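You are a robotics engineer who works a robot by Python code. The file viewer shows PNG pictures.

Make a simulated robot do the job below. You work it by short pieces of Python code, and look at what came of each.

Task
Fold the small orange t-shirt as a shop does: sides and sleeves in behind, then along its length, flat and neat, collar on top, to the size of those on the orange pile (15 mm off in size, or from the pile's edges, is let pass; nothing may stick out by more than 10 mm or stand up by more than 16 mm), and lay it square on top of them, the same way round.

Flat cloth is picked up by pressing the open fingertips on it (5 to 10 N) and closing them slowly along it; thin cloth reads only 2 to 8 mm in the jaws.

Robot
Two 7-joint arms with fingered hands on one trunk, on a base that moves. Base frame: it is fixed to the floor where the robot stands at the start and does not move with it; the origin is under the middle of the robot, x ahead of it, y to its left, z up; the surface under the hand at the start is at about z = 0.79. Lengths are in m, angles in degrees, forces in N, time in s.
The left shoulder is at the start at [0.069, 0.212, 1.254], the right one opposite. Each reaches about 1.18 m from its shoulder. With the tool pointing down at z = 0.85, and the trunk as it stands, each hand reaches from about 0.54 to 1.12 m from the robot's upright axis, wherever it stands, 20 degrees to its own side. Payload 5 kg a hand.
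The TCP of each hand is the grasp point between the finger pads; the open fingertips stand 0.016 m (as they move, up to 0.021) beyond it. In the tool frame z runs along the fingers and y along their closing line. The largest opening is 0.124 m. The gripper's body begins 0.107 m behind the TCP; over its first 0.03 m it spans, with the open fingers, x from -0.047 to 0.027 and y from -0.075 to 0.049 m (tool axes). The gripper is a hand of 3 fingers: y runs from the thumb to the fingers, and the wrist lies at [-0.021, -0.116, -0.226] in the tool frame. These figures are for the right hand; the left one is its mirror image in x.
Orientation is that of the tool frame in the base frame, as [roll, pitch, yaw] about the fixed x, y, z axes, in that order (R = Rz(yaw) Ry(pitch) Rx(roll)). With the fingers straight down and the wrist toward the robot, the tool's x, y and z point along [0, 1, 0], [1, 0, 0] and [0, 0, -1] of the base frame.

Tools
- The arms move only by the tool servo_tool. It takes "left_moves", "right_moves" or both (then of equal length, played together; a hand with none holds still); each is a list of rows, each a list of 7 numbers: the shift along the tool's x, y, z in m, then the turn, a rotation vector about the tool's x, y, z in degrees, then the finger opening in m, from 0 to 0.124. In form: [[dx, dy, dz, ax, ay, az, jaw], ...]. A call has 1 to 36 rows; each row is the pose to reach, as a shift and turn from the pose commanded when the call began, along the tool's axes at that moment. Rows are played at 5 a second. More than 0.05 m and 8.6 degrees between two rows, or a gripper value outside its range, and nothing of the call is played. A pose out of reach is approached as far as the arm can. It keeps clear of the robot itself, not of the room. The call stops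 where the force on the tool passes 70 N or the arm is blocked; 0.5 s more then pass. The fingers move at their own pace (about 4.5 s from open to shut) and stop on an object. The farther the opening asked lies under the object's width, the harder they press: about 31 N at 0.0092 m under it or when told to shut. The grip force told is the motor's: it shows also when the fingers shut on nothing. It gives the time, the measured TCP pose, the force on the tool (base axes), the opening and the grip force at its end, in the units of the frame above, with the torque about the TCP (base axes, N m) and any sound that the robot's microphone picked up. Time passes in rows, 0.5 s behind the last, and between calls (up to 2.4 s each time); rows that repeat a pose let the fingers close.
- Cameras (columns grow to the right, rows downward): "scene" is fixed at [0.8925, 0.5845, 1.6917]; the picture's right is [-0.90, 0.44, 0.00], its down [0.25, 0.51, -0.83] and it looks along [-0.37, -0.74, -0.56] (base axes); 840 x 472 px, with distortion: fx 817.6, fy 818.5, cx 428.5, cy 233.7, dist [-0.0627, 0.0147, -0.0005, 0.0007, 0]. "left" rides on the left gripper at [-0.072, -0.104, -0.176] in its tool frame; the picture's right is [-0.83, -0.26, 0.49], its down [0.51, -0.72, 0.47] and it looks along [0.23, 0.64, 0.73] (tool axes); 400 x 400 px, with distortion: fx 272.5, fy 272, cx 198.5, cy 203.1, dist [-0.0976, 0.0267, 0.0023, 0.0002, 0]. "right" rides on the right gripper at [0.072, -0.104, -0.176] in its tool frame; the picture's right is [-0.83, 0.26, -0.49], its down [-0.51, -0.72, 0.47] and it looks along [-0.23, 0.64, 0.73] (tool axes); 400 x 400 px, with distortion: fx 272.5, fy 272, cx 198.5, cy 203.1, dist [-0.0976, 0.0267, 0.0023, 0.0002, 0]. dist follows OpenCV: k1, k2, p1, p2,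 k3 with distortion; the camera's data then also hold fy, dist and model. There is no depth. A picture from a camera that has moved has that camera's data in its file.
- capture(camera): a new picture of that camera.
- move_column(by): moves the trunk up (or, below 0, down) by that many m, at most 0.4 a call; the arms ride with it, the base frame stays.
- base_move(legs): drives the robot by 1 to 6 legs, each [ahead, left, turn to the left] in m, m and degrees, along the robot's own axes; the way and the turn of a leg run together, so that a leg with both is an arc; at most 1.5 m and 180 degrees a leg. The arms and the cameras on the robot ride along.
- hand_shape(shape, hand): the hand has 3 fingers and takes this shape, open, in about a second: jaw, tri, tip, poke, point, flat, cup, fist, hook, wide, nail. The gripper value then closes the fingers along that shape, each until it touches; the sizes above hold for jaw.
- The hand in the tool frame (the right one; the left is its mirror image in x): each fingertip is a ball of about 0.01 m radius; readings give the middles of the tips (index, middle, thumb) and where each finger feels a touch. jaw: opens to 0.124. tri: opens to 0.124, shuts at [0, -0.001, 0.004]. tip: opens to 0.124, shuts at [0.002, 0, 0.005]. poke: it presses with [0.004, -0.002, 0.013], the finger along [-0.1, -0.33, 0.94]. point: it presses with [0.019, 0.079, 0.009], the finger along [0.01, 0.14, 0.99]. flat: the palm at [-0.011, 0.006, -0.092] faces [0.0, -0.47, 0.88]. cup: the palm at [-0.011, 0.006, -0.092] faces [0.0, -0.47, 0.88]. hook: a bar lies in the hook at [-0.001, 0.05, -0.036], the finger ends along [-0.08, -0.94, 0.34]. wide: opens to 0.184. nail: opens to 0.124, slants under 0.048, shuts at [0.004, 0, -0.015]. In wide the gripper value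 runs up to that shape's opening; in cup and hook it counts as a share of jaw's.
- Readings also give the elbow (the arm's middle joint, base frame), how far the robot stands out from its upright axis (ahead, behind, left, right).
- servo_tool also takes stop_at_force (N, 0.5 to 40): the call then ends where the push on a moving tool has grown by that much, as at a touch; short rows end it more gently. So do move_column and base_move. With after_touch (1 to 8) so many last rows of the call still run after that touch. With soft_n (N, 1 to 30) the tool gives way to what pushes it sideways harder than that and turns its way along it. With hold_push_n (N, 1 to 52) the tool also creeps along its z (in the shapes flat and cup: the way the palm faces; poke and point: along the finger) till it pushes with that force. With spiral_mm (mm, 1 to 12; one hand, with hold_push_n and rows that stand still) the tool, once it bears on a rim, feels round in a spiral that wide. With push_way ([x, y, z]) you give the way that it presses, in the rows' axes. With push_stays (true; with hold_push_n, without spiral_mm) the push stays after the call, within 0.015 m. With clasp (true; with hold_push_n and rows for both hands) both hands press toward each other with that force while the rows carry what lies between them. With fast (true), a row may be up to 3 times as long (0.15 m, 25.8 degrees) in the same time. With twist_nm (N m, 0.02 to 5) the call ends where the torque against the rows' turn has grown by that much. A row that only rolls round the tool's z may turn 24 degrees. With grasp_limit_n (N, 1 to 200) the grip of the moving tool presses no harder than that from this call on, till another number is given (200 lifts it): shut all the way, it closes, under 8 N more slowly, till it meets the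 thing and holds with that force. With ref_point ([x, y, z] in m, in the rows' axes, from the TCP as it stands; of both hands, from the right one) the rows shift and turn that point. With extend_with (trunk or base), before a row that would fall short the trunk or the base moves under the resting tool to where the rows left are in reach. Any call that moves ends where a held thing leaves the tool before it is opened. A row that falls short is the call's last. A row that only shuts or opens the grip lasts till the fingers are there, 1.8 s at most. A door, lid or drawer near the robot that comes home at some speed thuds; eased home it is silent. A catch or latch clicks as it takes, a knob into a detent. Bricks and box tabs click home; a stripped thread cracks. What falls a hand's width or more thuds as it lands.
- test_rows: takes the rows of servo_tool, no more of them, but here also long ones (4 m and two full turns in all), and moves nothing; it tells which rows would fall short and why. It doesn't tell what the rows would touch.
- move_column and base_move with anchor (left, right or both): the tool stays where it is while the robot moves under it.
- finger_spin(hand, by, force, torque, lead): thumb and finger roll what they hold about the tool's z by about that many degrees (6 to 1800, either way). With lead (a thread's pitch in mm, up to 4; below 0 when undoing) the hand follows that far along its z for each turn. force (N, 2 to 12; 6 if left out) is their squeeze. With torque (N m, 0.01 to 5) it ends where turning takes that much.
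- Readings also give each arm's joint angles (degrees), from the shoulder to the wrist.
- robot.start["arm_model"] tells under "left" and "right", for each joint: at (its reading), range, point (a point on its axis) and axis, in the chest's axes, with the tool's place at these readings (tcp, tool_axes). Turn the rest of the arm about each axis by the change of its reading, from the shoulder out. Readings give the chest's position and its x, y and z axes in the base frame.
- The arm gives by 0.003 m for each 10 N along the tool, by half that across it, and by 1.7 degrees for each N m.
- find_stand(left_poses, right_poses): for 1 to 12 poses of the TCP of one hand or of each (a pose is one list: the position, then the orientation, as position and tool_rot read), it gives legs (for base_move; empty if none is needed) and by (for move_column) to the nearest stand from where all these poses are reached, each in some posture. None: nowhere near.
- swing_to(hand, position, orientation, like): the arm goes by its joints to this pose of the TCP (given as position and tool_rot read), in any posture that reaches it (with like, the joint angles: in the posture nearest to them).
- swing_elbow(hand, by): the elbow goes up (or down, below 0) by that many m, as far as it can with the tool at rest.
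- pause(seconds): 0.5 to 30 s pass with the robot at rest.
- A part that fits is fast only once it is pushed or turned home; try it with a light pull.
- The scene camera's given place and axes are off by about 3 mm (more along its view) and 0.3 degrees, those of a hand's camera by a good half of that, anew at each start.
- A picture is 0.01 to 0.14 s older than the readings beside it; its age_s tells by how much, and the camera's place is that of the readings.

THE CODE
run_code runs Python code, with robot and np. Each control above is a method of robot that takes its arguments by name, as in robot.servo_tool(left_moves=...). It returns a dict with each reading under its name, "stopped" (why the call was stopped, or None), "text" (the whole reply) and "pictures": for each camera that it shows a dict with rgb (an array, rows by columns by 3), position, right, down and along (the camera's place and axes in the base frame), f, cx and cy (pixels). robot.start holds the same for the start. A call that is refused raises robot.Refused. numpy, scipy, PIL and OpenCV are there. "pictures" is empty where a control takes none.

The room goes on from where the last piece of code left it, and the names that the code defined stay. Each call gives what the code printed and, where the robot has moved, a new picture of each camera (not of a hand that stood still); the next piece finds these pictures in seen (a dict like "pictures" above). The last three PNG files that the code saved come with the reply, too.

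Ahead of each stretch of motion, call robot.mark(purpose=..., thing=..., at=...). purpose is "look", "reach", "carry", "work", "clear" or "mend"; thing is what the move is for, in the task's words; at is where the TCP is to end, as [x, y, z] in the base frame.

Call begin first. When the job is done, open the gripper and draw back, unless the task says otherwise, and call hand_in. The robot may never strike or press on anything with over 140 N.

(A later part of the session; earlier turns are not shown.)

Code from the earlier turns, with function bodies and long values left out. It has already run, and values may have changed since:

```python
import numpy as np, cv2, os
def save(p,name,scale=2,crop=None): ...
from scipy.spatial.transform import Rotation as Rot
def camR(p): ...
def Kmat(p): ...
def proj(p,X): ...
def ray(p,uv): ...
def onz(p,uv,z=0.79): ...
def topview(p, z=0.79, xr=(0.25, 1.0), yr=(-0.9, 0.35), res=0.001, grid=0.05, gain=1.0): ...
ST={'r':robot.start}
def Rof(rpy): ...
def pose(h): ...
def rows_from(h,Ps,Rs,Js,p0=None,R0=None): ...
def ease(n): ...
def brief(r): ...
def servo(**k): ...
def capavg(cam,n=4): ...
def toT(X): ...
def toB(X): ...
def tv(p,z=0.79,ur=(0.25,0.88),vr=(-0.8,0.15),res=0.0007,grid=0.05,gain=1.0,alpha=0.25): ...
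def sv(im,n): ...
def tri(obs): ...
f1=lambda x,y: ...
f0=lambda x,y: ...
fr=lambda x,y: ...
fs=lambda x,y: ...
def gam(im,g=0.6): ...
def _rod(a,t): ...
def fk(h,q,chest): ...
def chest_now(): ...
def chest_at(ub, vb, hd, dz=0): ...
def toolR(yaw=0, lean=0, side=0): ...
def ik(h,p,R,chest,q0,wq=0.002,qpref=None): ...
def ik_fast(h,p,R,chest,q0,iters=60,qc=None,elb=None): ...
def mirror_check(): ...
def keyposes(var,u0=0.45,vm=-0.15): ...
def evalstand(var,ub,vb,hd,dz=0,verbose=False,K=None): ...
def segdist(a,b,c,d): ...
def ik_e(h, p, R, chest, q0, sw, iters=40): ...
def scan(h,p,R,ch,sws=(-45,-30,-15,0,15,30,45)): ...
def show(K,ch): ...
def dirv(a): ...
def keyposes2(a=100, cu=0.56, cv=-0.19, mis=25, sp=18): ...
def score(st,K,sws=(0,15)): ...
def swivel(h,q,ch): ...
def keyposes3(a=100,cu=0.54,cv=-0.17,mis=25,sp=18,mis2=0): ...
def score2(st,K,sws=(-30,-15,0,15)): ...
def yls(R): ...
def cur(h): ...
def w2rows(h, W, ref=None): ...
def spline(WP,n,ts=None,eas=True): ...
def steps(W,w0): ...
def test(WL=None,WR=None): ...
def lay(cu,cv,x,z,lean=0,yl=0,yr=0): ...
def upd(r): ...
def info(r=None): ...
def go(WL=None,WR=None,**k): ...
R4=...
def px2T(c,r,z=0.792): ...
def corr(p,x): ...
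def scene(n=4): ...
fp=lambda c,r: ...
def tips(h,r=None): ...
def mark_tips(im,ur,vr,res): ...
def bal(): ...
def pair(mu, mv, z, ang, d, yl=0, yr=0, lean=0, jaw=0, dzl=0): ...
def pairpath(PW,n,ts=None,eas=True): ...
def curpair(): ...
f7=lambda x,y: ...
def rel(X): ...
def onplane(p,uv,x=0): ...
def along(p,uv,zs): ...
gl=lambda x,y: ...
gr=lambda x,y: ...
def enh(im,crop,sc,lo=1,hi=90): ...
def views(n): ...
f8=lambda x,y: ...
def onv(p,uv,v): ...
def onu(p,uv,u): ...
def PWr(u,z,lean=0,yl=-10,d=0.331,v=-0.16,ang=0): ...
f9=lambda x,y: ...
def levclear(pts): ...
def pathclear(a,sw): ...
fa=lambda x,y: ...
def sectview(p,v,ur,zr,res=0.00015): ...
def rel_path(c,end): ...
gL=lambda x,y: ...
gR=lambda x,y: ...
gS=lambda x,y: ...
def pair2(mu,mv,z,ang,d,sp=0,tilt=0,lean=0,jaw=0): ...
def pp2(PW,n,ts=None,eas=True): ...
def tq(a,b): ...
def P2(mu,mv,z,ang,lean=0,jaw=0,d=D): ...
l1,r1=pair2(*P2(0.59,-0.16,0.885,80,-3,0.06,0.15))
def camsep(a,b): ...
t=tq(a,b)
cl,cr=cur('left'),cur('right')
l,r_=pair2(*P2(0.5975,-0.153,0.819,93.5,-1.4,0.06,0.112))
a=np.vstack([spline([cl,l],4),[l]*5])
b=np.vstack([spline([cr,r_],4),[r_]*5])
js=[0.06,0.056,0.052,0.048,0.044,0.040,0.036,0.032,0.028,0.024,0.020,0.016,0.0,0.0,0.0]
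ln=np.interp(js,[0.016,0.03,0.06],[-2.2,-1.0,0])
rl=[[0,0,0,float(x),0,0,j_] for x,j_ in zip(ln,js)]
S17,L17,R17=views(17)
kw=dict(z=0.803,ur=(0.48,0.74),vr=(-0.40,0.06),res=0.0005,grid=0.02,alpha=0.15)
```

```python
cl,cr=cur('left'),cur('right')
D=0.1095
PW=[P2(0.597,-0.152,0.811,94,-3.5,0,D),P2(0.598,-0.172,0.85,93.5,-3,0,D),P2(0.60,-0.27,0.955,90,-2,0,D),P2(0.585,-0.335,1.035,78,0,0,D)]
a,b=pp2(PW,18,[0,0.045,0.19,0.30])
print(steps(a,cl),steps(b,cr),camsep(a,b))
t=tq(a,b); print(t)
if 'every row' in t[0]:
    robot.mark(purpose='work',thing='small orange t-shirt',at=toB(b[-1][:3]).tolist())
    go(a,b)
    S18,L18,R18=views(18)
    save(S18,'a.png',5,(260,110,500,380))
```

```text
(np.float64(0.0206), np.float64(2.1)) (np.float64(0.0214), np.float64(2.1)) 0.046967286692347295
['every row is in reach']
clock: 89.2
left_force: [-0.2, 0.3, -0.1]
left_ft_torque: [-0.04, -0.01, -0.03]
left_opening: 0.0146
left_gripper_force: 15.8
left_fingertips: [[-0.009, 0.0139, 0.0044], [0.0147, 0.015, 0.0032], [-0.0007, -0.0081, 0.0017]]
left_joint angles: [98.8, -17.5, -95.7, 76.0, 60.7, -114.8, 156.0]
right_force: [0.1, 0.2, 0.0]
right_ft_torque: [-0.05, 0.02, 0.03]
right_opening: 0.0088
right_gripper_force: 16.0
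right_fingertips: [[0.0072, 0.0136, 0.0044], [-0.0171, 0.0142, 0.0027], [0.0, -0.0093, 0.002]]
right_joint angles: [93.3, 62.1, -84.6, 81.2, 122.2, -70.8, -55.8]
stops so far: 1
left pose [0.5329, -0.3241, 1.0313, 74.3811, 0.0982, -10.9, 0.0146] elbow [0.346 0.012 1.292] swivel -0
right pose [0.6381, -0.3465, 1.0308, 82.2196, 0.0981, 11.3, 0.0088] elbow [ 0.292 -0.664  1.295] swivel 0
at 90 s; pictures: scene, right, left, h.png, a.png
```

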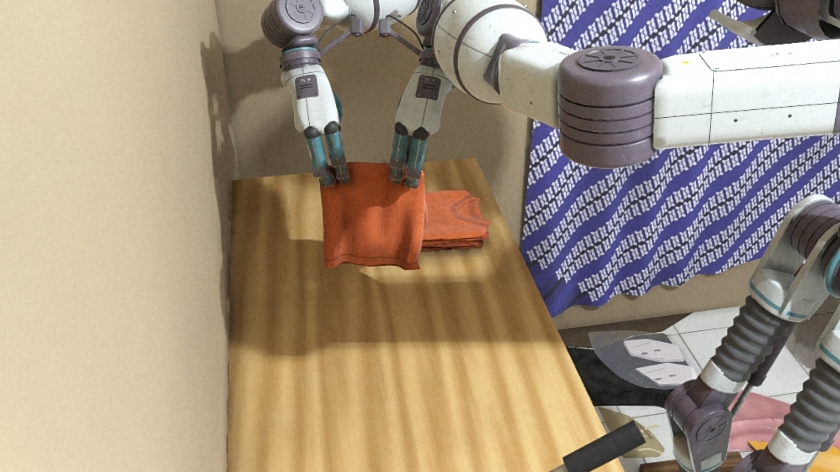

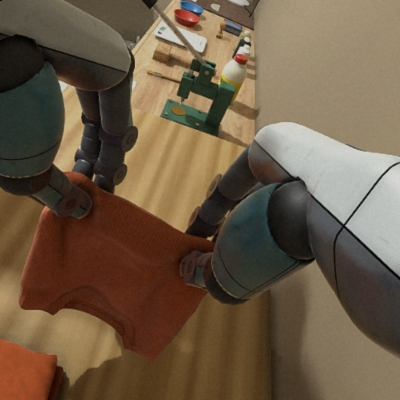

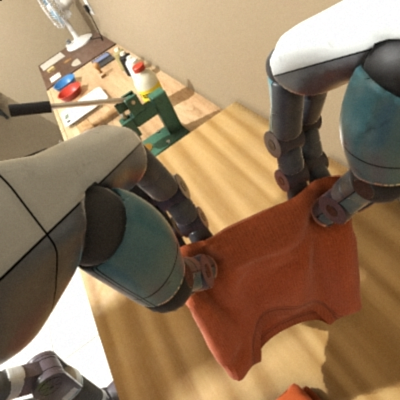

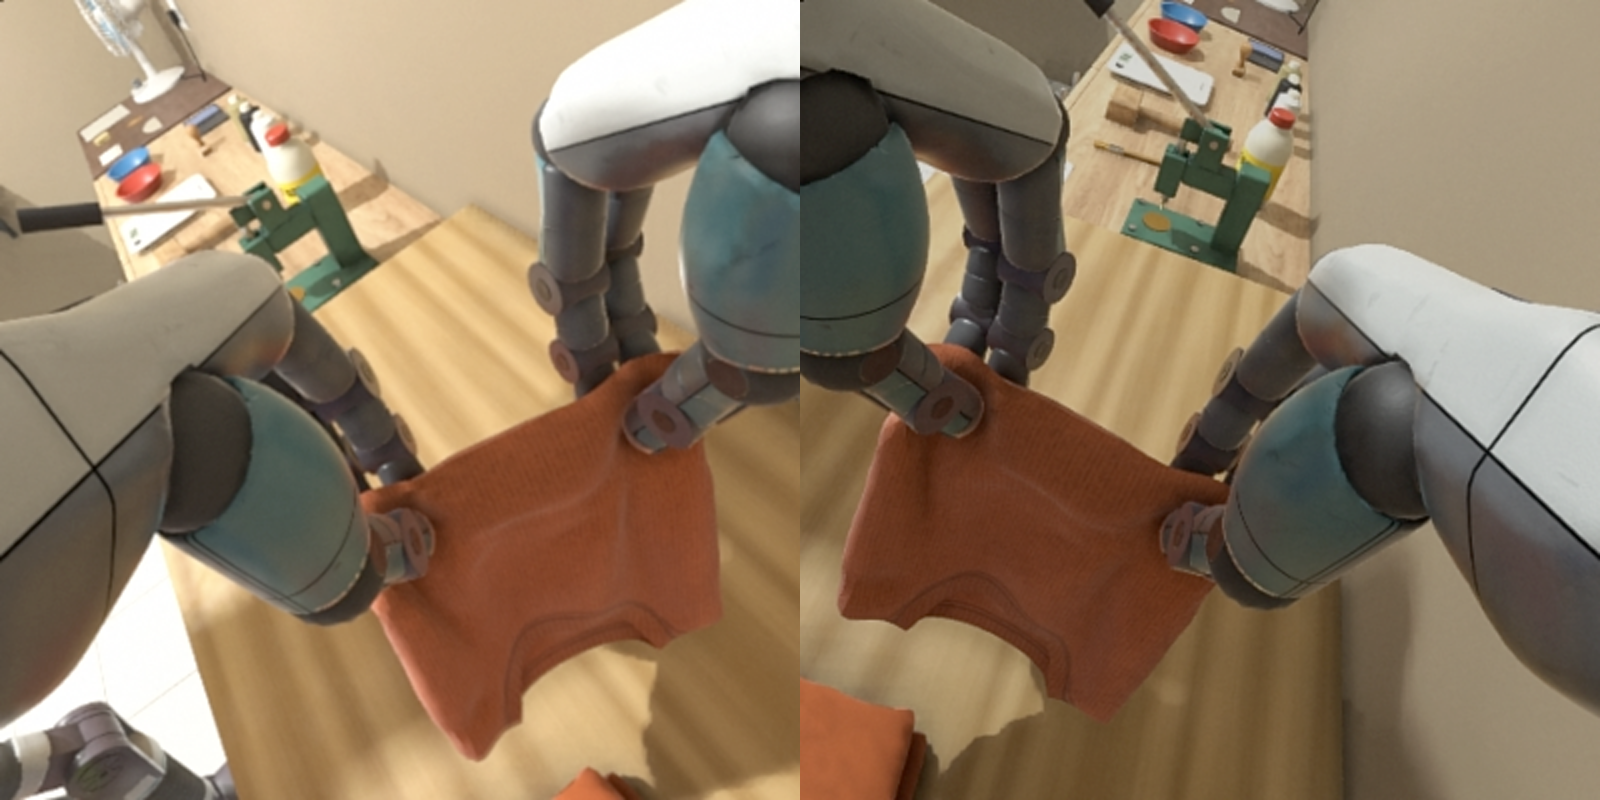

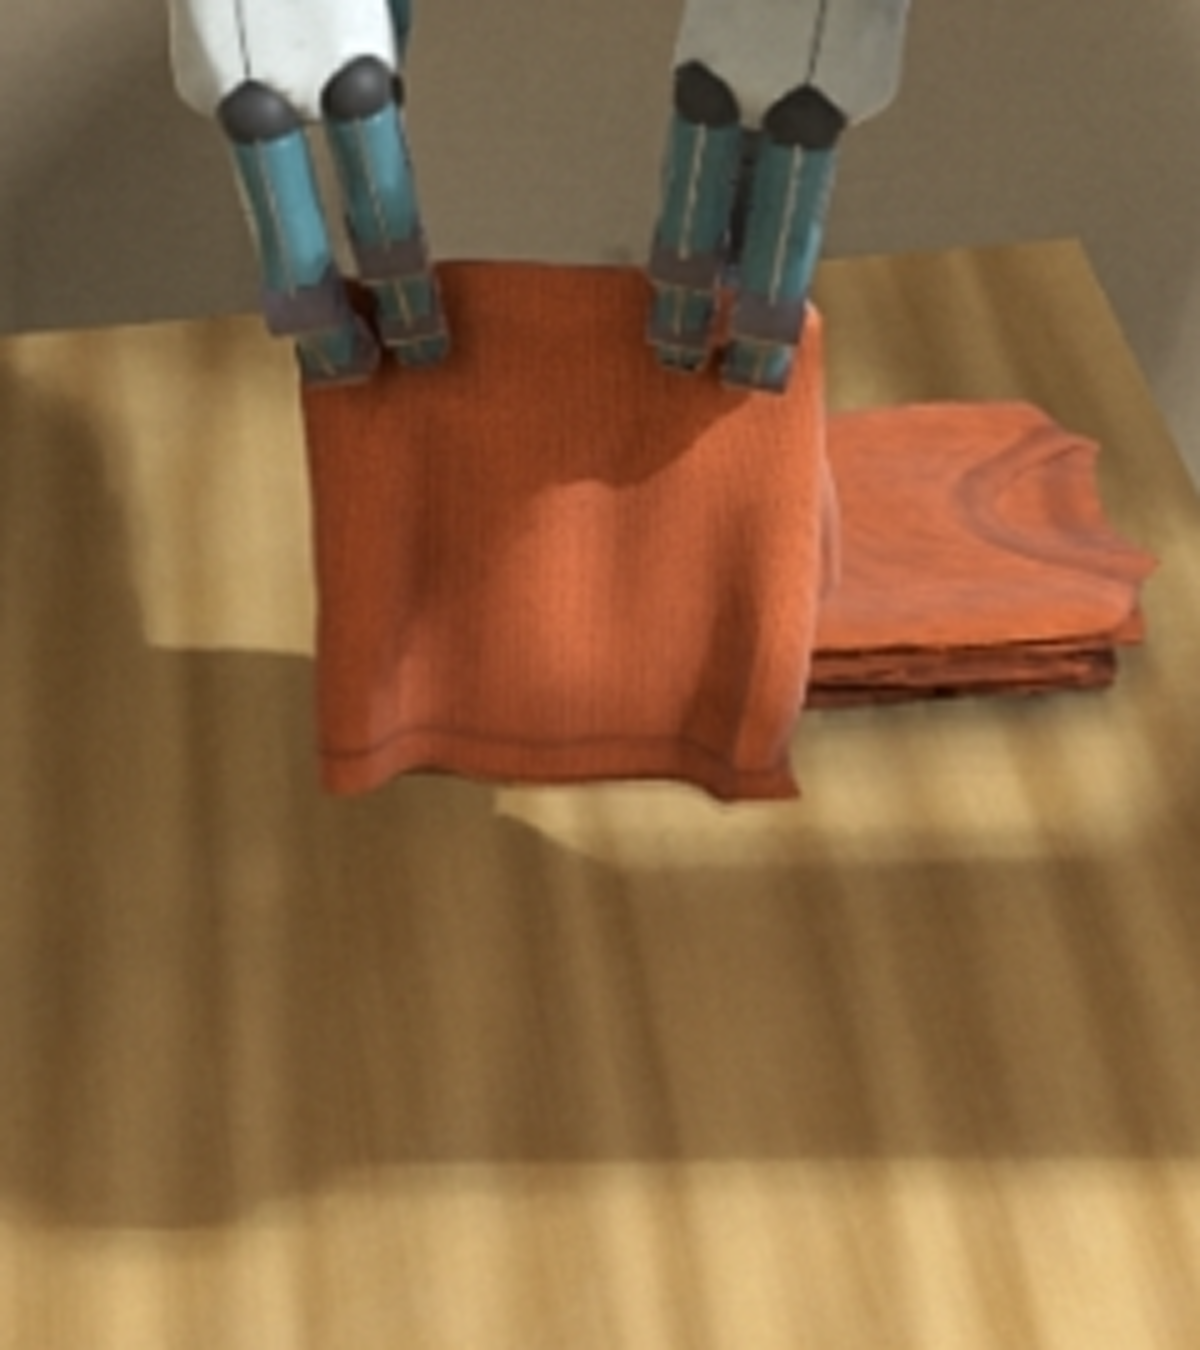

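```python
cl,cr=cur('left'),cur('right')
D=0.109
PW=[P2(0.5855,-0.3353,1.031,78.2,0,0,D),P2(0.50,-0.41,1.047,45,0,0,D),P2(0.40,-0.48,1.047,12,0,0,D),P2(0.355,-0.4975,1.035,0,0,0,D)]
a,b=pp2(PW,26,[0,0.4,0.8,1.0])
print(steps(a,cl),steps(b,cr),camsep(a,b))
t=tq(a,b); print(t)
if 'every row' in t[0]:
    robot.mark(purpose='carry',thing='small orange t-shirt',at=toB([0.525,-0.552,0.86]).tolist())
    go(a,b)
    S19,L19,R19=views(19)
    save(S19,'a.png',6,(370,80,570,280))
```

```text
(np.float64(0.0114), np.float64(4.2)) (np.float64(0.0194), np.float64(4.2)) 0.04646728669234722
['every row is in reach']
clock: 96.2
left_force: [0.0, -0.6, 0.0]
left_ft_torque: [0.09, 0.01, 0.05]
left_opening: 0.0143
left_gripper_force: 16.0
left_fingertips: [[-0.0092, 0.0125, 0.0037], [0.0147, 0.015, 0.0032], [-0.0007, -0.0081, 0.0017]]
left_joint angles: [90.8, -11.4, -92.8, 107.8, 38.2, -92.7, 104.1]
right_force: [0.6, 0.0, -0.5]
right_ft_torque: [0.04, 0.04, 0.05]
right_opening: 0.0086
right_gripper_force: 15.6
right_fingertips: [[0.0081, 0.0124, 0.0042], [-0.0171, 0.0142, 0.0027], [-0.0014, -0.0087, 0.0028]]
right_joint angles: [88.3, 119.9, -93.8, 134.5, 72.5, -33.5, 33.7]
stops so far: 1
left pose [0.3551, -0.4422, 1.0356, -4.3625, -0.1965, -10.8001, 0.0143] elbow [0.341 0.061 1.228] swivel -11
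right pose [0.355, -0.5506, 1.0361, 3.9809, -0.0982, 11.0, 0.0086] elbow [-0.143 -0.781  1.4  ] swivel 16
at 97 s; pictures: scene, right, left, h.png, a.png
```

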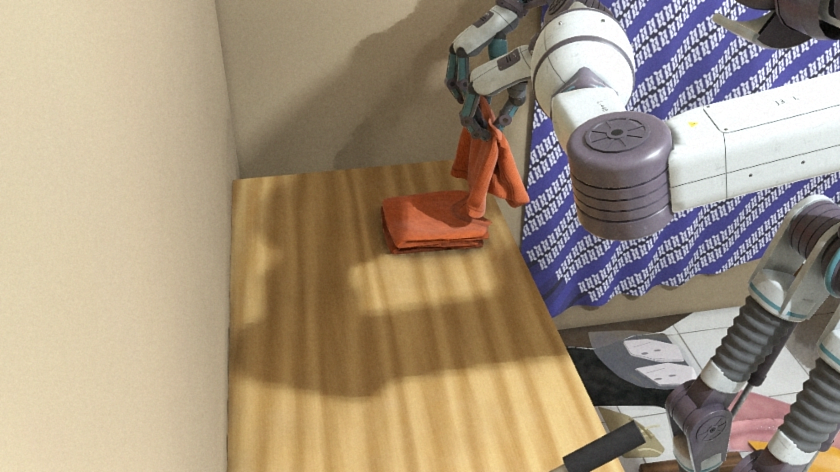

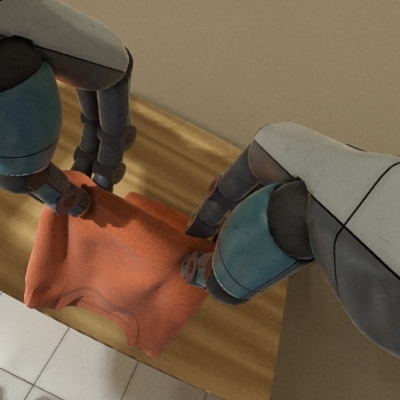

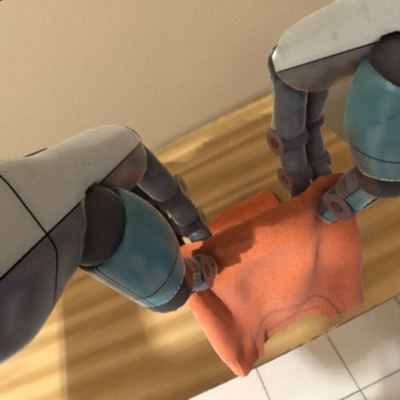

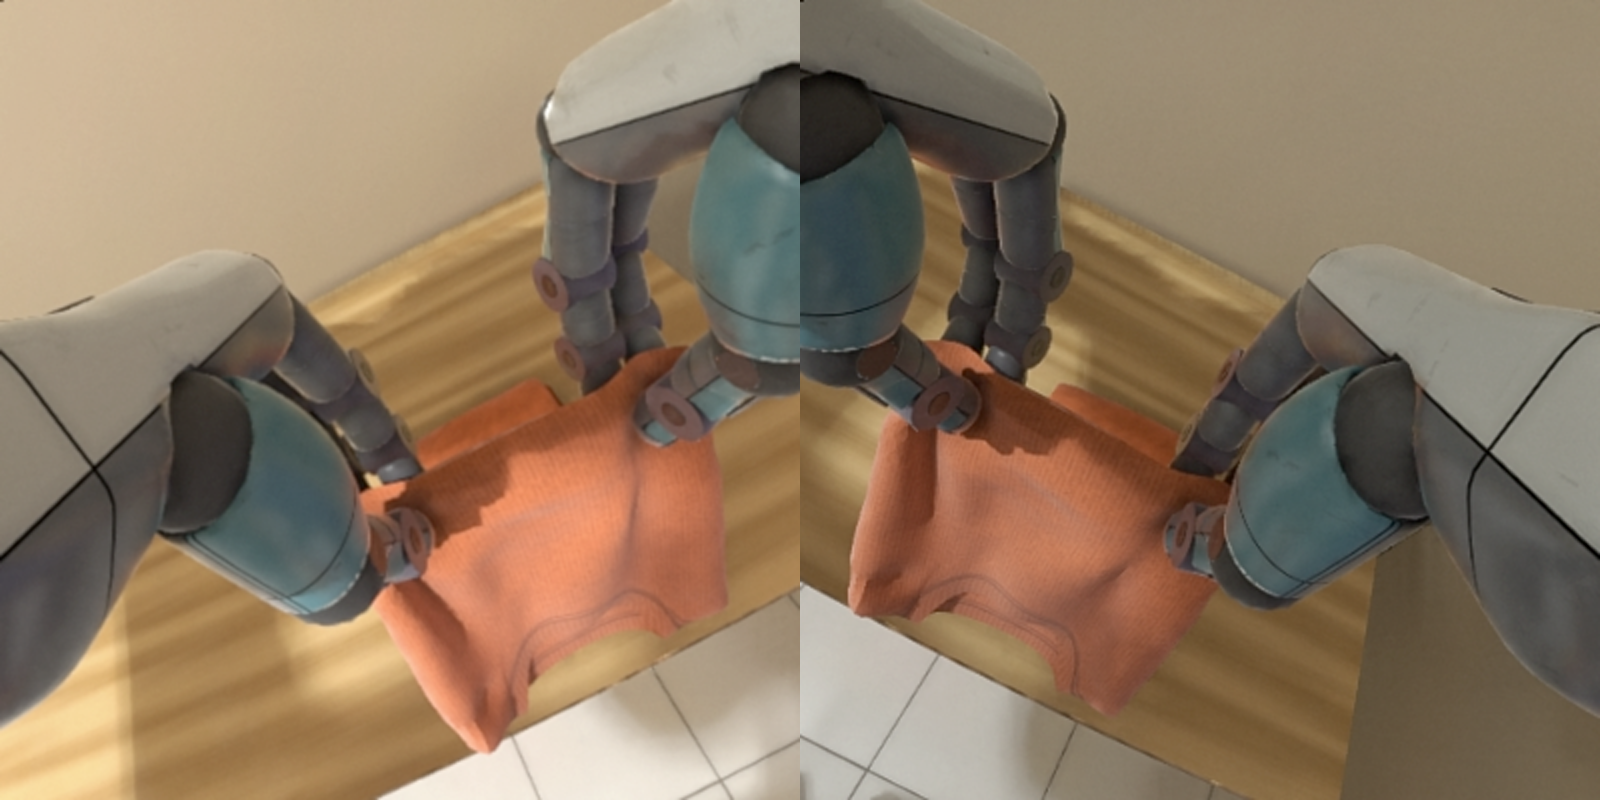

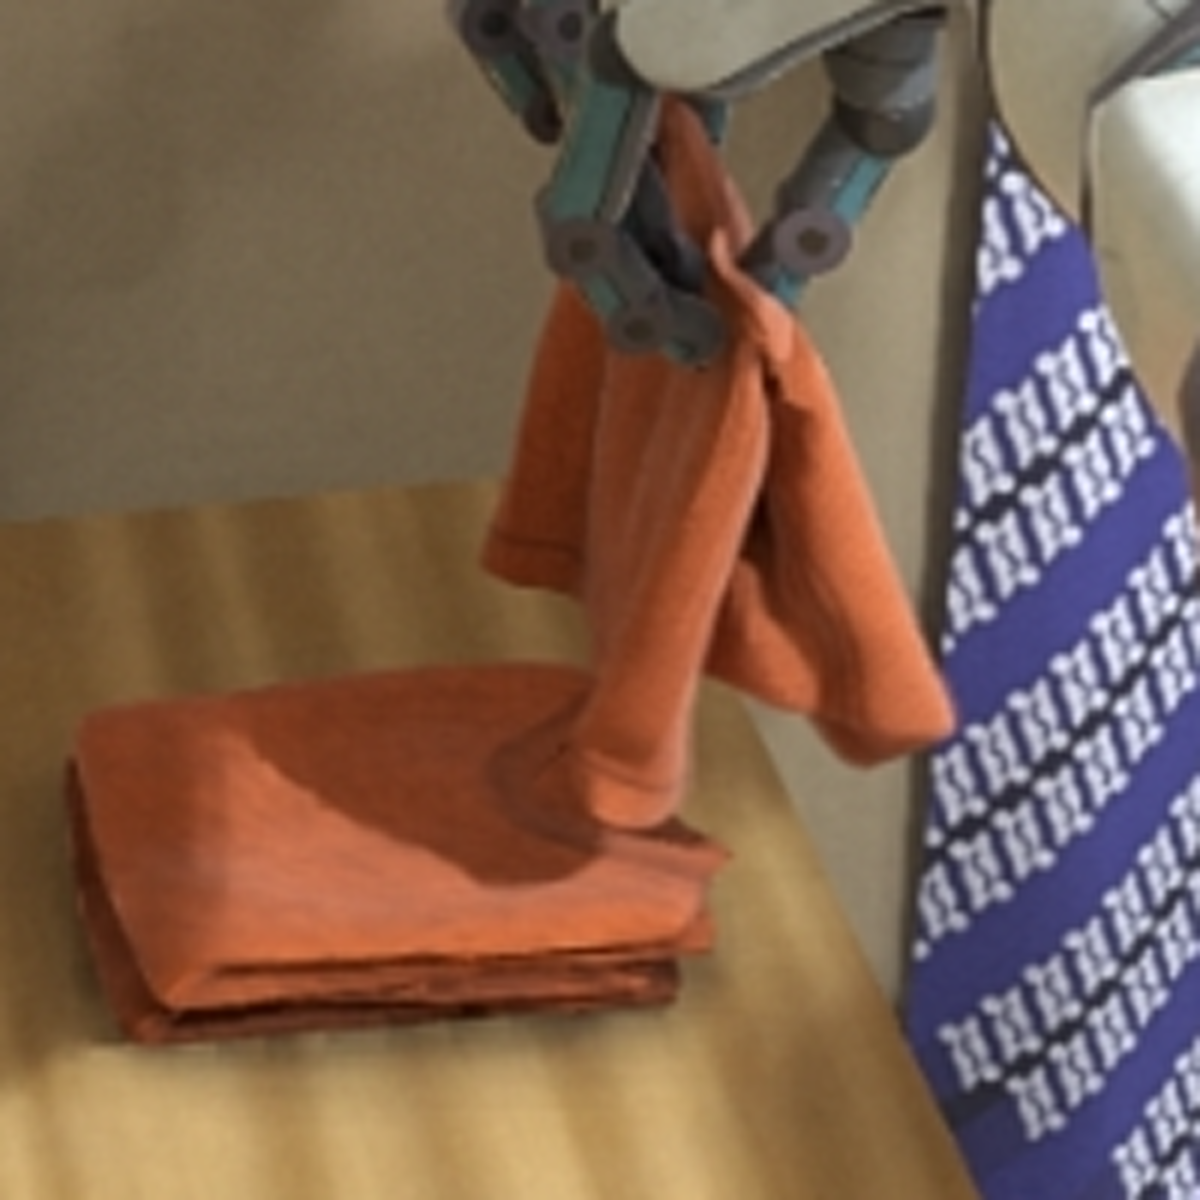

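```python
S19=scene(16); L19=capavg('left',6); R19=capavg('right',6)
sv(enh(S19['rgb'],(440,115,540,230),10,1,80),'a.png')
fq=lambda x,y:(370+(x+.5)/6-.5,80+(y+.5)/6-.5)
for nm,obs in [('L shoulder',[(S19,fq(950,735)),(L19,(243,376)),(R19,(27,307))]),('R shoulder',[(L19,(362,305)),(R19,(154,357))]),('L tip',[(L19,(263,356)),(R19,(59,310))]),('R tip',[(L19,(336,319)),(R19,(131,347))]),('neck',[(L19,(290,311)),(R19,(92,308))])]:
    X,e=tri(obs); print(nm,toT(X).round(4),np.round(e,1))
for nm,p,v in [('hem L',(620,826),-0.415),('hem L',(620,826),-0.425),('hem R',(485,570),-0.58),('hem R',(485,570),-0.57),('flap low',(860,768),-0.42),('flap low',(860,768),-0.44),('sleeve',(712,675),-0.43),('sleeve',(712,675),-0.46),('sleeve',(712,675),-0.49)]:
    print(nm,onv(S19,fq(*p),v))
```

```text
L shoulder [ 0.2905 -0.4183  0.8836] [1.3 3.7 1.4]
R shoulder [ 0.2988 -0.5662  0.8934] [3.7 3.6]
L tip [ 0.303  -0.4452  0.8646] [3.8 3.8]
R tip [ 0.3034 -0.5408  0.8598] [3.3 3.2]
neck [ 0.3038 -0.4904  0.9717] [1.8 1.8]
hem L [ 0.3976 -0.415   0.8657]
hem L [ 0.3951 -0.425   0.859 ]
hem R [ 0.4055 -0.58    0.8623]
hem R [ 0.4076 -0.57    0.8683]
flap low [ 0.3207 -0.42    0.8745]
flap low [ 0.3144 -0.44    0.8611]
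sleeve [ 0.3665 -0.43    0.9073]
sleeve [ 0.3583 -0.46    0.8882]
sleeve [ 0.3501 -0.49    0.8692]
at 97 s; pictures: a.png
```

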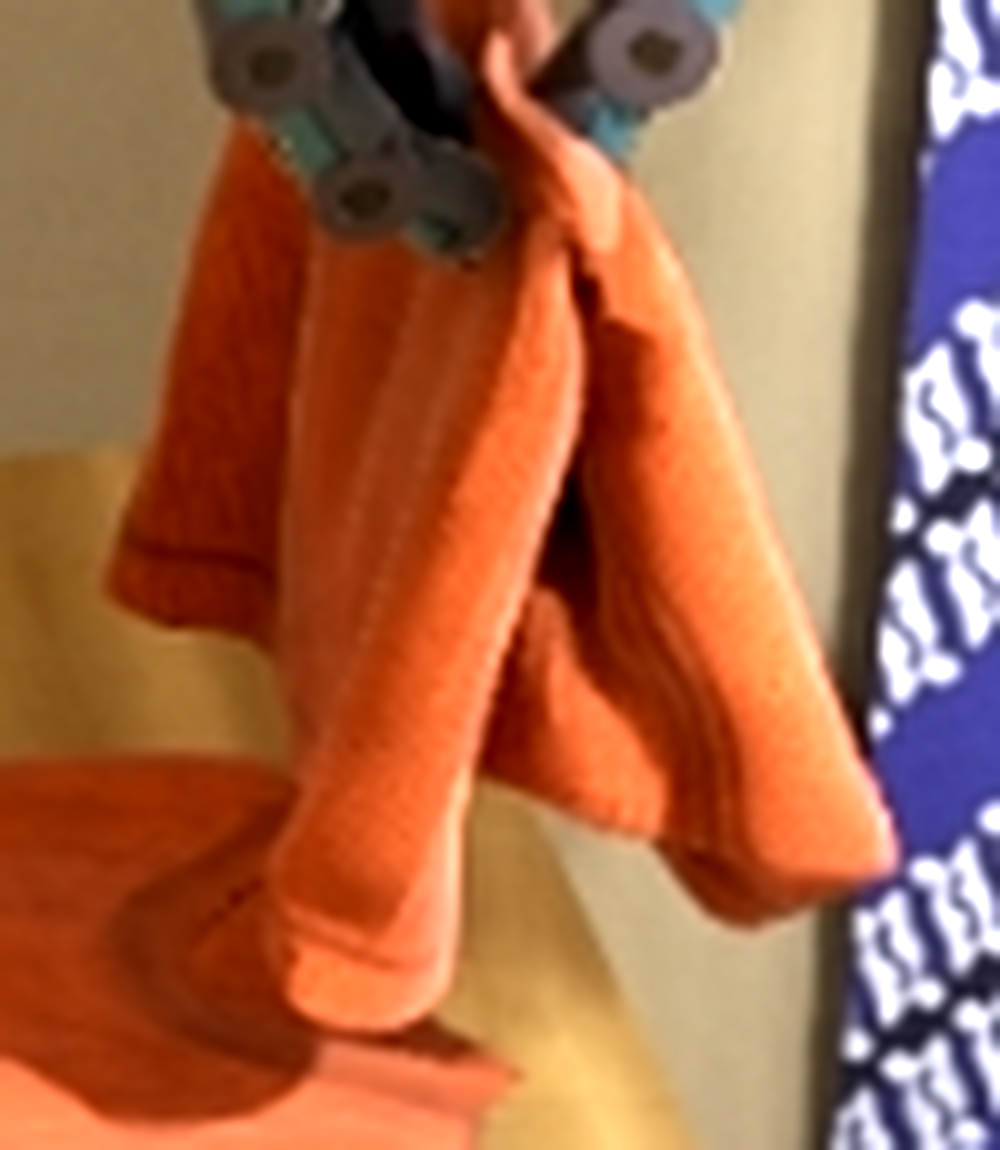

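```python
kw=dict(z=0.822,ur=(0.44,0.60),vr=(-0.62,-0.38),res=0.0003,grid=0.02,alpha=0.15)
sv(np.vstack([np.hstack([tv(L19,**kw),tv(R19,gain=1.4,**kw)]),np.hstack([tv(R4,gain=1.4,**kw),tv(S19,**kw)])]),'b.png')
cl,cr=cur('left'),cur('right')
D=0.109; vc=-0.499
PW=[P2(0.355,-0.4964,1.036,0,0,0,D),P2(0.337,vc,1.016,0,9,0,D),P2(0.340,vc,0.999,0,14,0,D),P2(0.375,vc,0.992,0,18,0,D),P2(0.413,vc,0.977,0,23,0,D),P2(0.452,vc,0.945,0,30,0,D),P2(0.492,vc,0.90,0,38,0,D),P2(0.516,vc,0.869,0,43,0,D),P2(0.525,vc,0.857,0,45,0,D)]
ts=[0,0.035,0.06,0.10,0.14,0.19,0.25,0.29,0.31]
a,b=pp2(PW,36,ts); print(steps(a,cl),steps(b,cr),camsep(a,b),tq(a,b))
```

```text
(np.float64(0.0111), np.float64(1.8)) (np.float64(0.0111), np.float64(1.8)) 0.023017864532845923 ['left hand would fall short: row 33, 34, 35, 36 (row 33: joint 2 at its end (1 is at the shoulder); short by 0.006 m and 1.0 degrees; the last pose is in reach with the trunk moved by -0.1 m; with extend_with the robot looks for a place from which the rows are ']
at 97 s; pictures: scene, b.png
```

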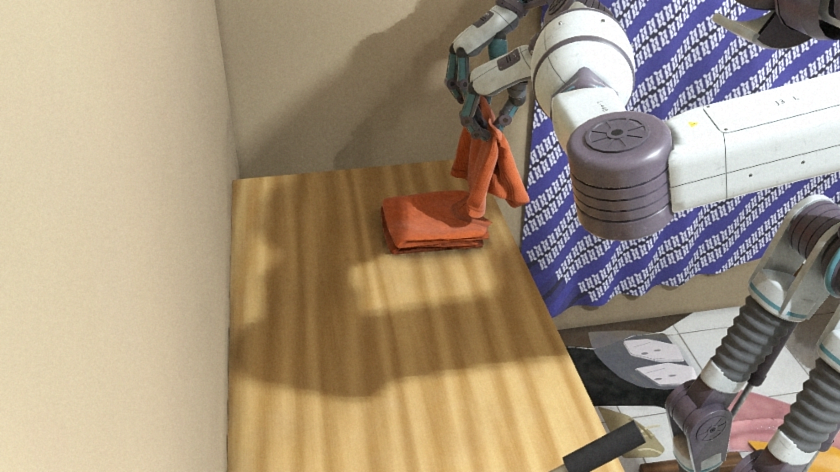

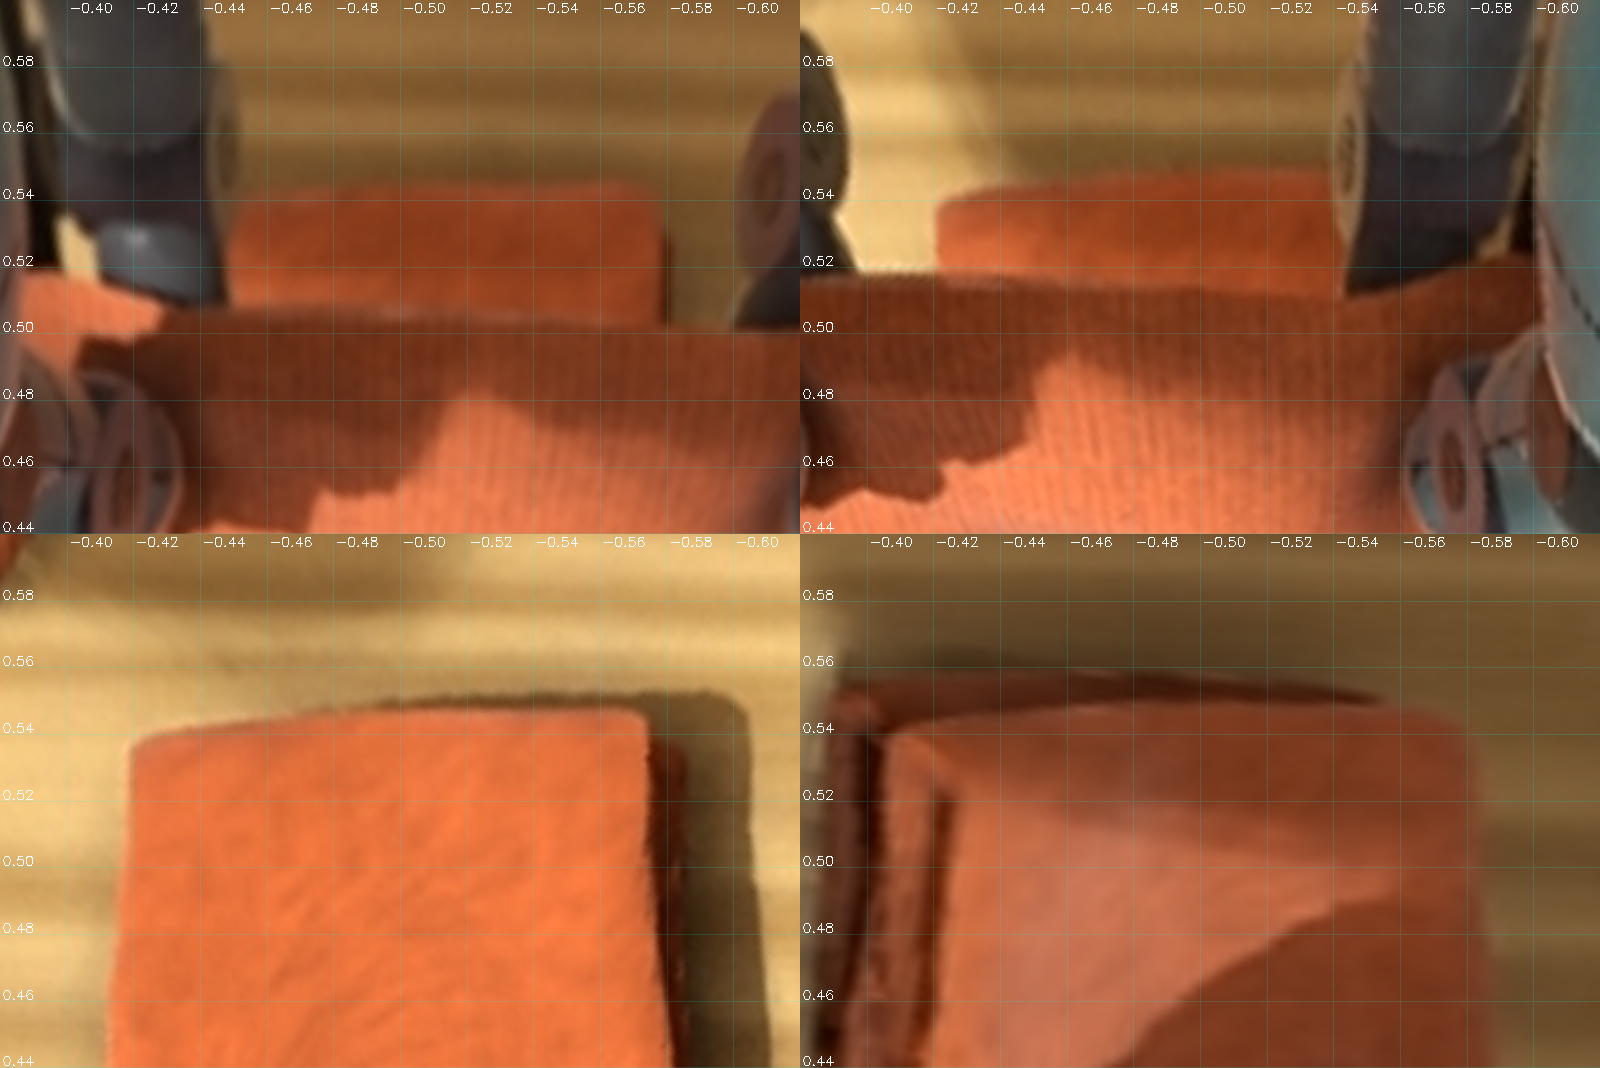

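```python
def pair3(mu,mv,z,ang,d,sp=0,tilt=0,lean=0,jaw=0):
    l=dirv(ang+90); c=np.array([mu,mv,z]); out=[]
    for s in (1,-1):
        R=toolR(ang,lean)*Rot.from_euler('z',s*sp,degrees=True)*Rot.from_euler('y',-s*tilt,degrees=True)
        out.append(np.r_[c+s*l*d/2,yls(R),jaw])
    return out
def pp3(PW,n,ts=None,eas=True):
    o=[pair3(*p) for p in spline(PW,n,ts,eas)]
    return np.array([x[0] for x in o]),np.array([x[1] for x in o])
print(np.round(pair3(*PW[0]),3))
for sc in [1,0.85,0.7]:
    PW2=[p[:7]+[p[7]*sc]+p[8:] for p in PW]
    PW2.append(P2(0.54,vc,0.853,0,45*sc,0,D))
    a,b=pp3(PW2,36,ts+[0.33]); print(sc,steps(a,cl),steps(b,cr),camsep(a,b),tq(a,b))
```

```text
[[  0.355  -0.442   1.036  -4.      0.    -11.      0.   ]
 [  0.355  -0.551   1.036   4.      0.     11.      0.   ]]
1 (np.float64(0.0118), np.float64(1.9)) (np.float64(0.0118), np.float64(1.9)) 0.046467286692347225 ['left hand would fall short: row 32, 33, 34, 35, 36 (row 32: joint 2 at its end (1 is at the shoulder); short by 0.006 m and 1.0 degrees; the last pose is in reach with the trunk moved by -0.15 m; with extend_with the robot looks for a place from which the rows']
0.85 (np.float64(0.0118), np.float64(1.6)) (np.float64(0.0118), np.float64(1.6)) 0.04646728669234729 ['every row is in reach']
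0.7 (np.float64(0.0118), np.float64(1.3)) (np.float64(0.0118), np.float64(1.3)) 0.046467286692347294 ['every row is in reach']
at 97 s; pictures: scene
```

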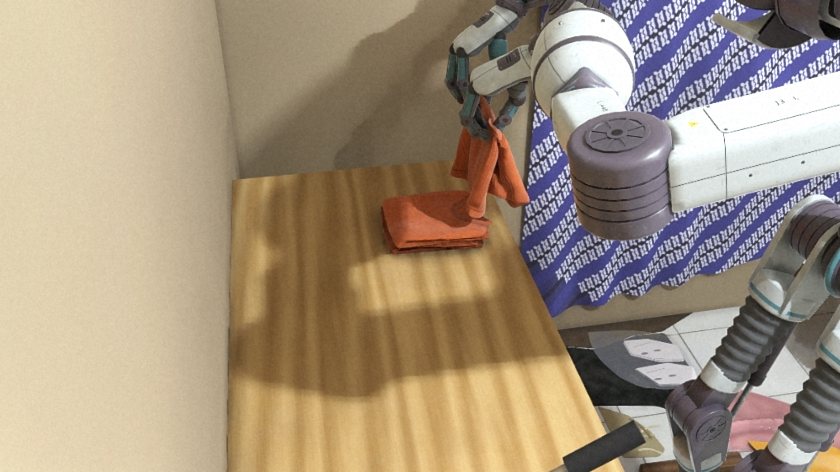

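```python
PWa=[P2(0.355,-0.4964,1.036,0,0,0,D),P2(0.339,vc,1.016,0,9,0,D),P2(0.341,vc,0.999,0,14,0,D),P2(0.375,vc,0.991,0,17,0,D),P2(0.405,vc,0.980,0,20,0,D)]
a,b=pp3(PWa,18,[0,0.035,0.06,0.10,0.135])
robot.mark(purpose='carry',thing='small orange t-shirt',at=toB([0.525,-0.553,0.857]).tolist())
go(a,b)
S20,L20,R20=views(20); S20=scene(12)
sv(enh(S20['rgb'],(370,110,530,265),7,1,85),'a.png')
```

```text
clock: 101.1
left_force: [0.2, -1.4, -0.6]
left_ft_torque: [0.13, 0.06, -0.02]
left_opening: 0.0143
left_gripper_force: 16.3
left_fingertips: [[-0.0092, 0.0125, 0.0037], [0.0147, 0.015, 0.0032], [-0.0007, -0.0081, 0.0017]]
left_joint angles: [84.9, -10.4, -87.7, 91.4, 53.9, -84.2, 90.2]
right_force: [0.5, 0.9, -0.2]
right_ft_torque: [-0.09, 0.03, 0.0]
right_opening: 0.0086
right_gripper_force: 16.0
right_fingertips: [[0.0081, 0.0124, 0.0042], [-0.0171, 0.0142, 0.0027], [-0.0014, -0.0087, 0.0028]]
right_joint angles: [83.6, 103.1, -88.6, 119.3, 86.5, -50.9, 29.9]
stops so far: 1
left pose [0.4049, -0.4445, 0.9797, -4.2259, 19.8527, -12.5574, 0.0143] elbow [0.329 0.067 1.186] swivel -18
right pose [0.4051, -0.5545, 0.9795, 4.0265, 20.0779, 12.1485, 0.0086] elbow [-0.006 -0.796  1.371] swivel 15
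at 101 s; pictures: scene, right, left, h.png, a.png
```

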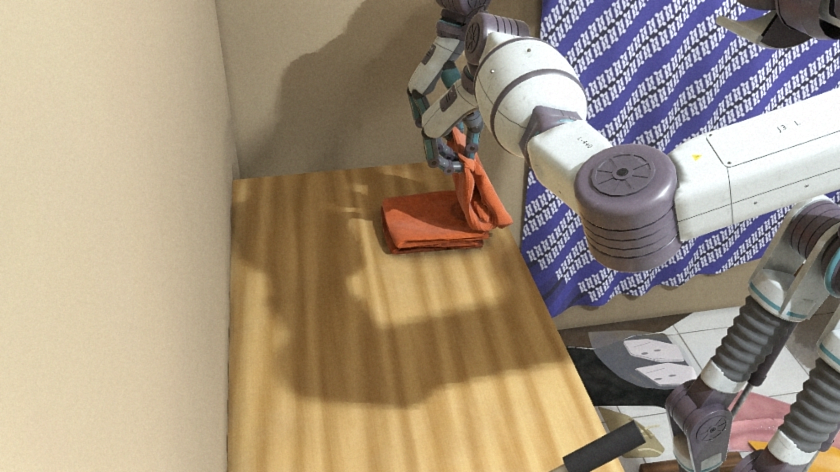

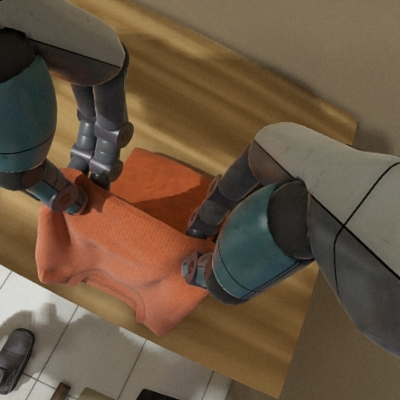

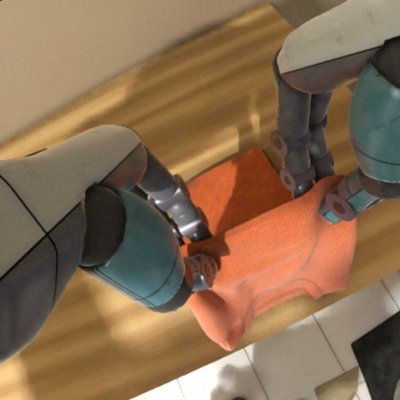

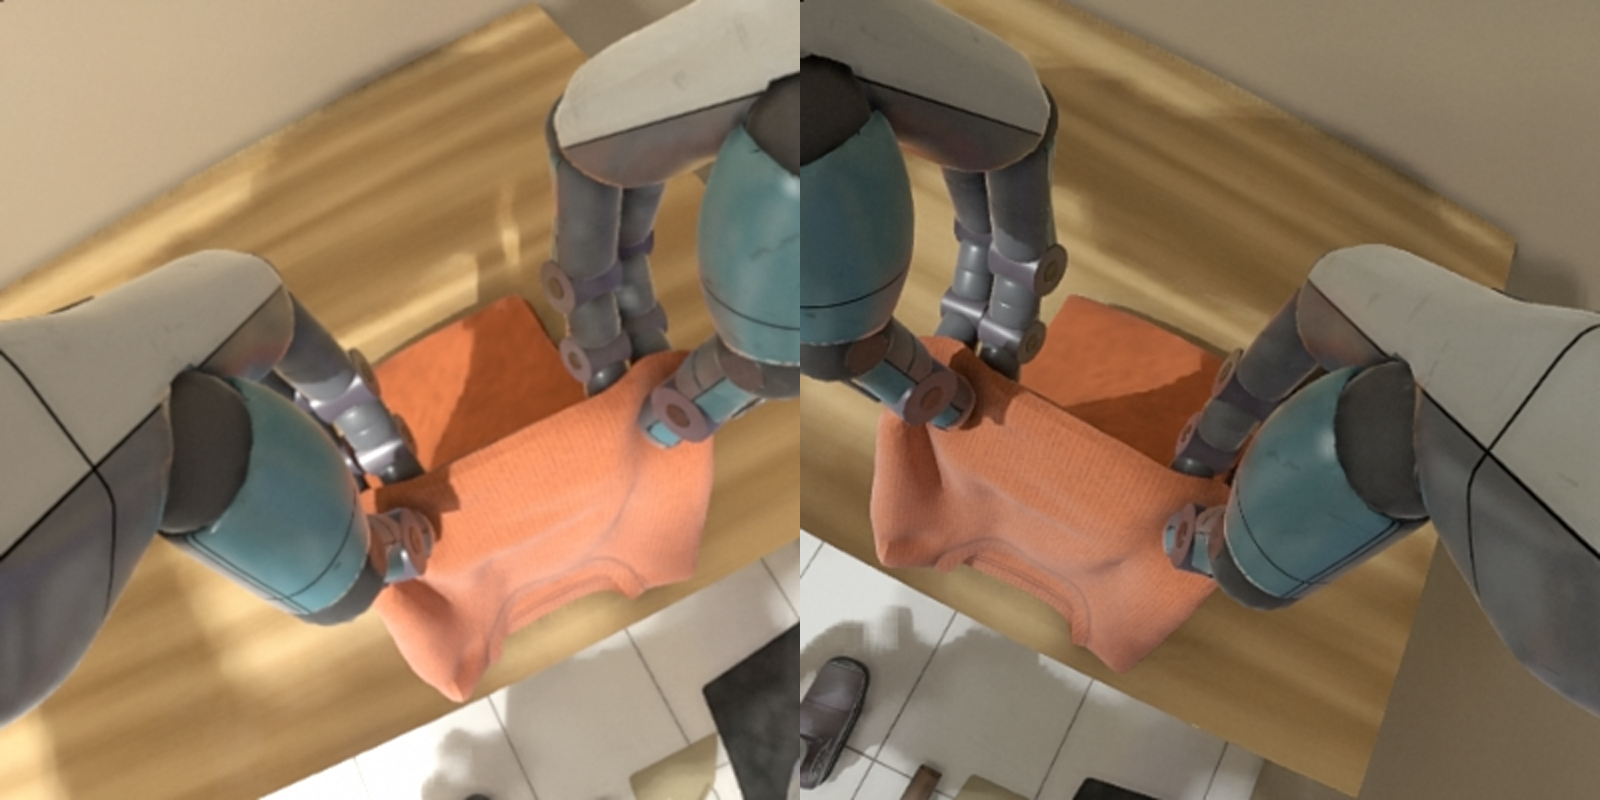

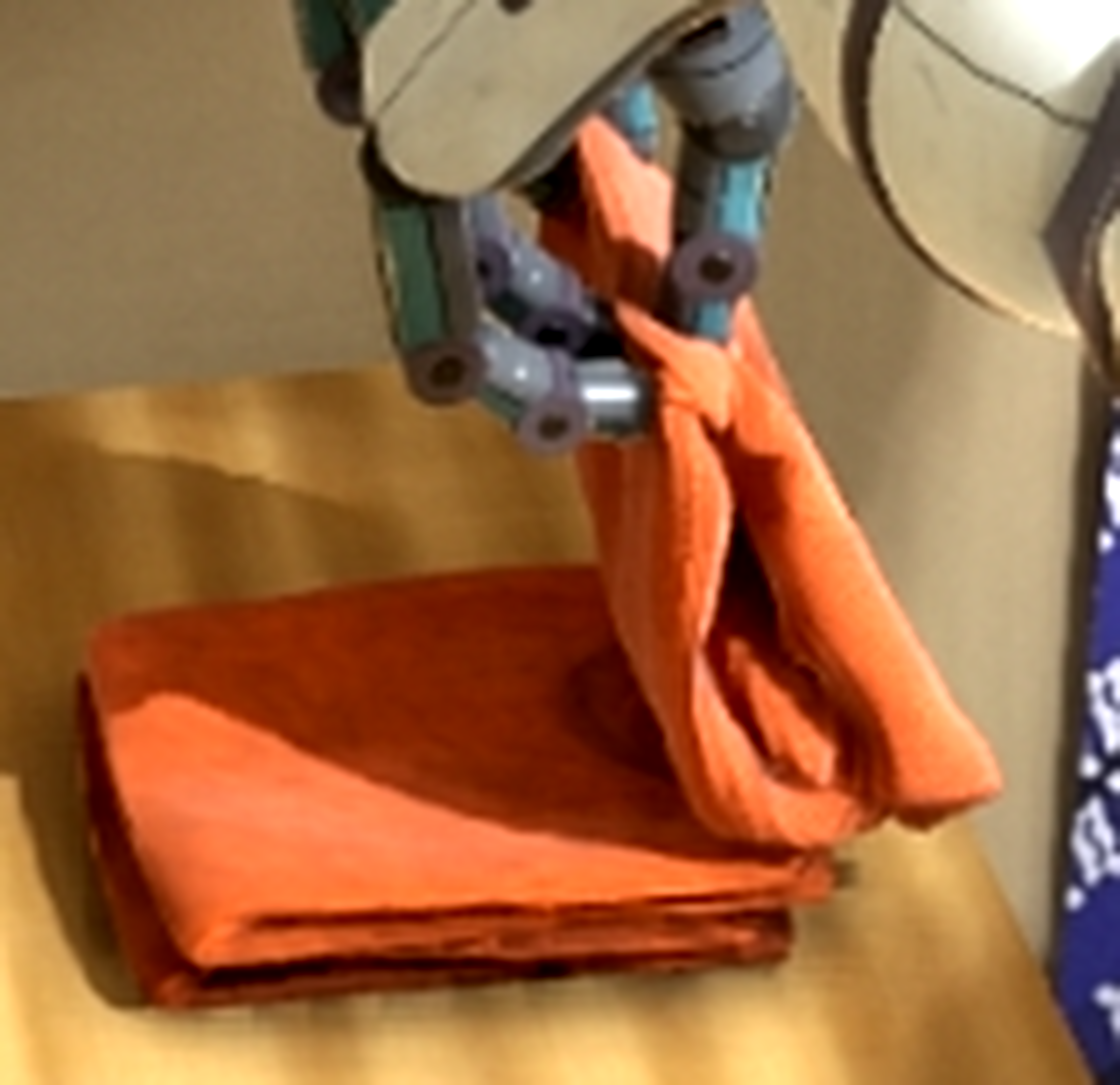

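```python
PWb=[P2(0.405,vc,0.980,0,20,0,D),P2(0.452,vc,0.948,0,26,0,D),P2(0.492,vc,0.905,0,32,0,D),P2(0.518,vc,0.872,0,36,0,D)]
a,b=pp3(PWb,20,[0,0.057,0.115,0.157])
t=tq(a,b); print(t)
if 'every row' in t[0]:
    robot.mark(purpose='carry',thing='small orange t-shirt',at=toB([0.525,-0.553,0.862]).tolist())
    go(a,b)
    S21,L21,R21=views(21); S21=scene(12)
    sv(enh(S21['rgb'],(350,140,520,265),7,1,85),'a.png')
    kw=dict(z=0.835,ur=(0.30,0.60),vr=(-0.64,-0.36),res=0.0004,grid=0.02,alpha=0.15)
    sv(np.hstack([tv(L21,**kw),tv(R21,gain=1.3,**kw)]),'b.png')
```

```text
['every row is in reach']
clock: 106.0
left_force: [0.5, -1.4, -0.5]
left_ft_torque: [0.14, 0.15, -0.08]
left_opening: 0.0125
left_gripper_force: 15.9
left_fingertips: [[-0.0081, 0.0133, 0.0044], [0.0151, 0.014, 0.0032], [-0.0007, -0.0081, 0.0017]]
left_joint angles: [79.0, -19.1, -83.7, 52.9, 66.8, -76.4, 62.3]
right_force: [0.3, 1.2, 0.3]
right_ft_torque: [-0.14, 0.03, 0.03]
right_opening: 0.0086
right_gripper_force: 16.3
right_fingertips: [[0.0081, 0.0124, 0.0042], [-0.016, 0.0135, 0.0025], [-0.0014, -0.0087, 0.0028]]
right_joint angles: [78.9, 79.5, -87.7, 89.5, 96.6, -61.6, 21.3]
stops so far: 1
left pose [0.5166, -0.4438, 0.8715, -5.0829, 35.9443, -14.2562, 0.0125] elbow [ 0.305 -0.007  1.154] swivel -24
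right pose [0.5175, -0.5528, 0.8724, 4.6911, 35.571, 14.0638, 0.0086] elbow [ 0.166 -0.749  1.291] swivel 15
at 108 s; pictures: scene, right, left, h.png, a.png, b.png
```

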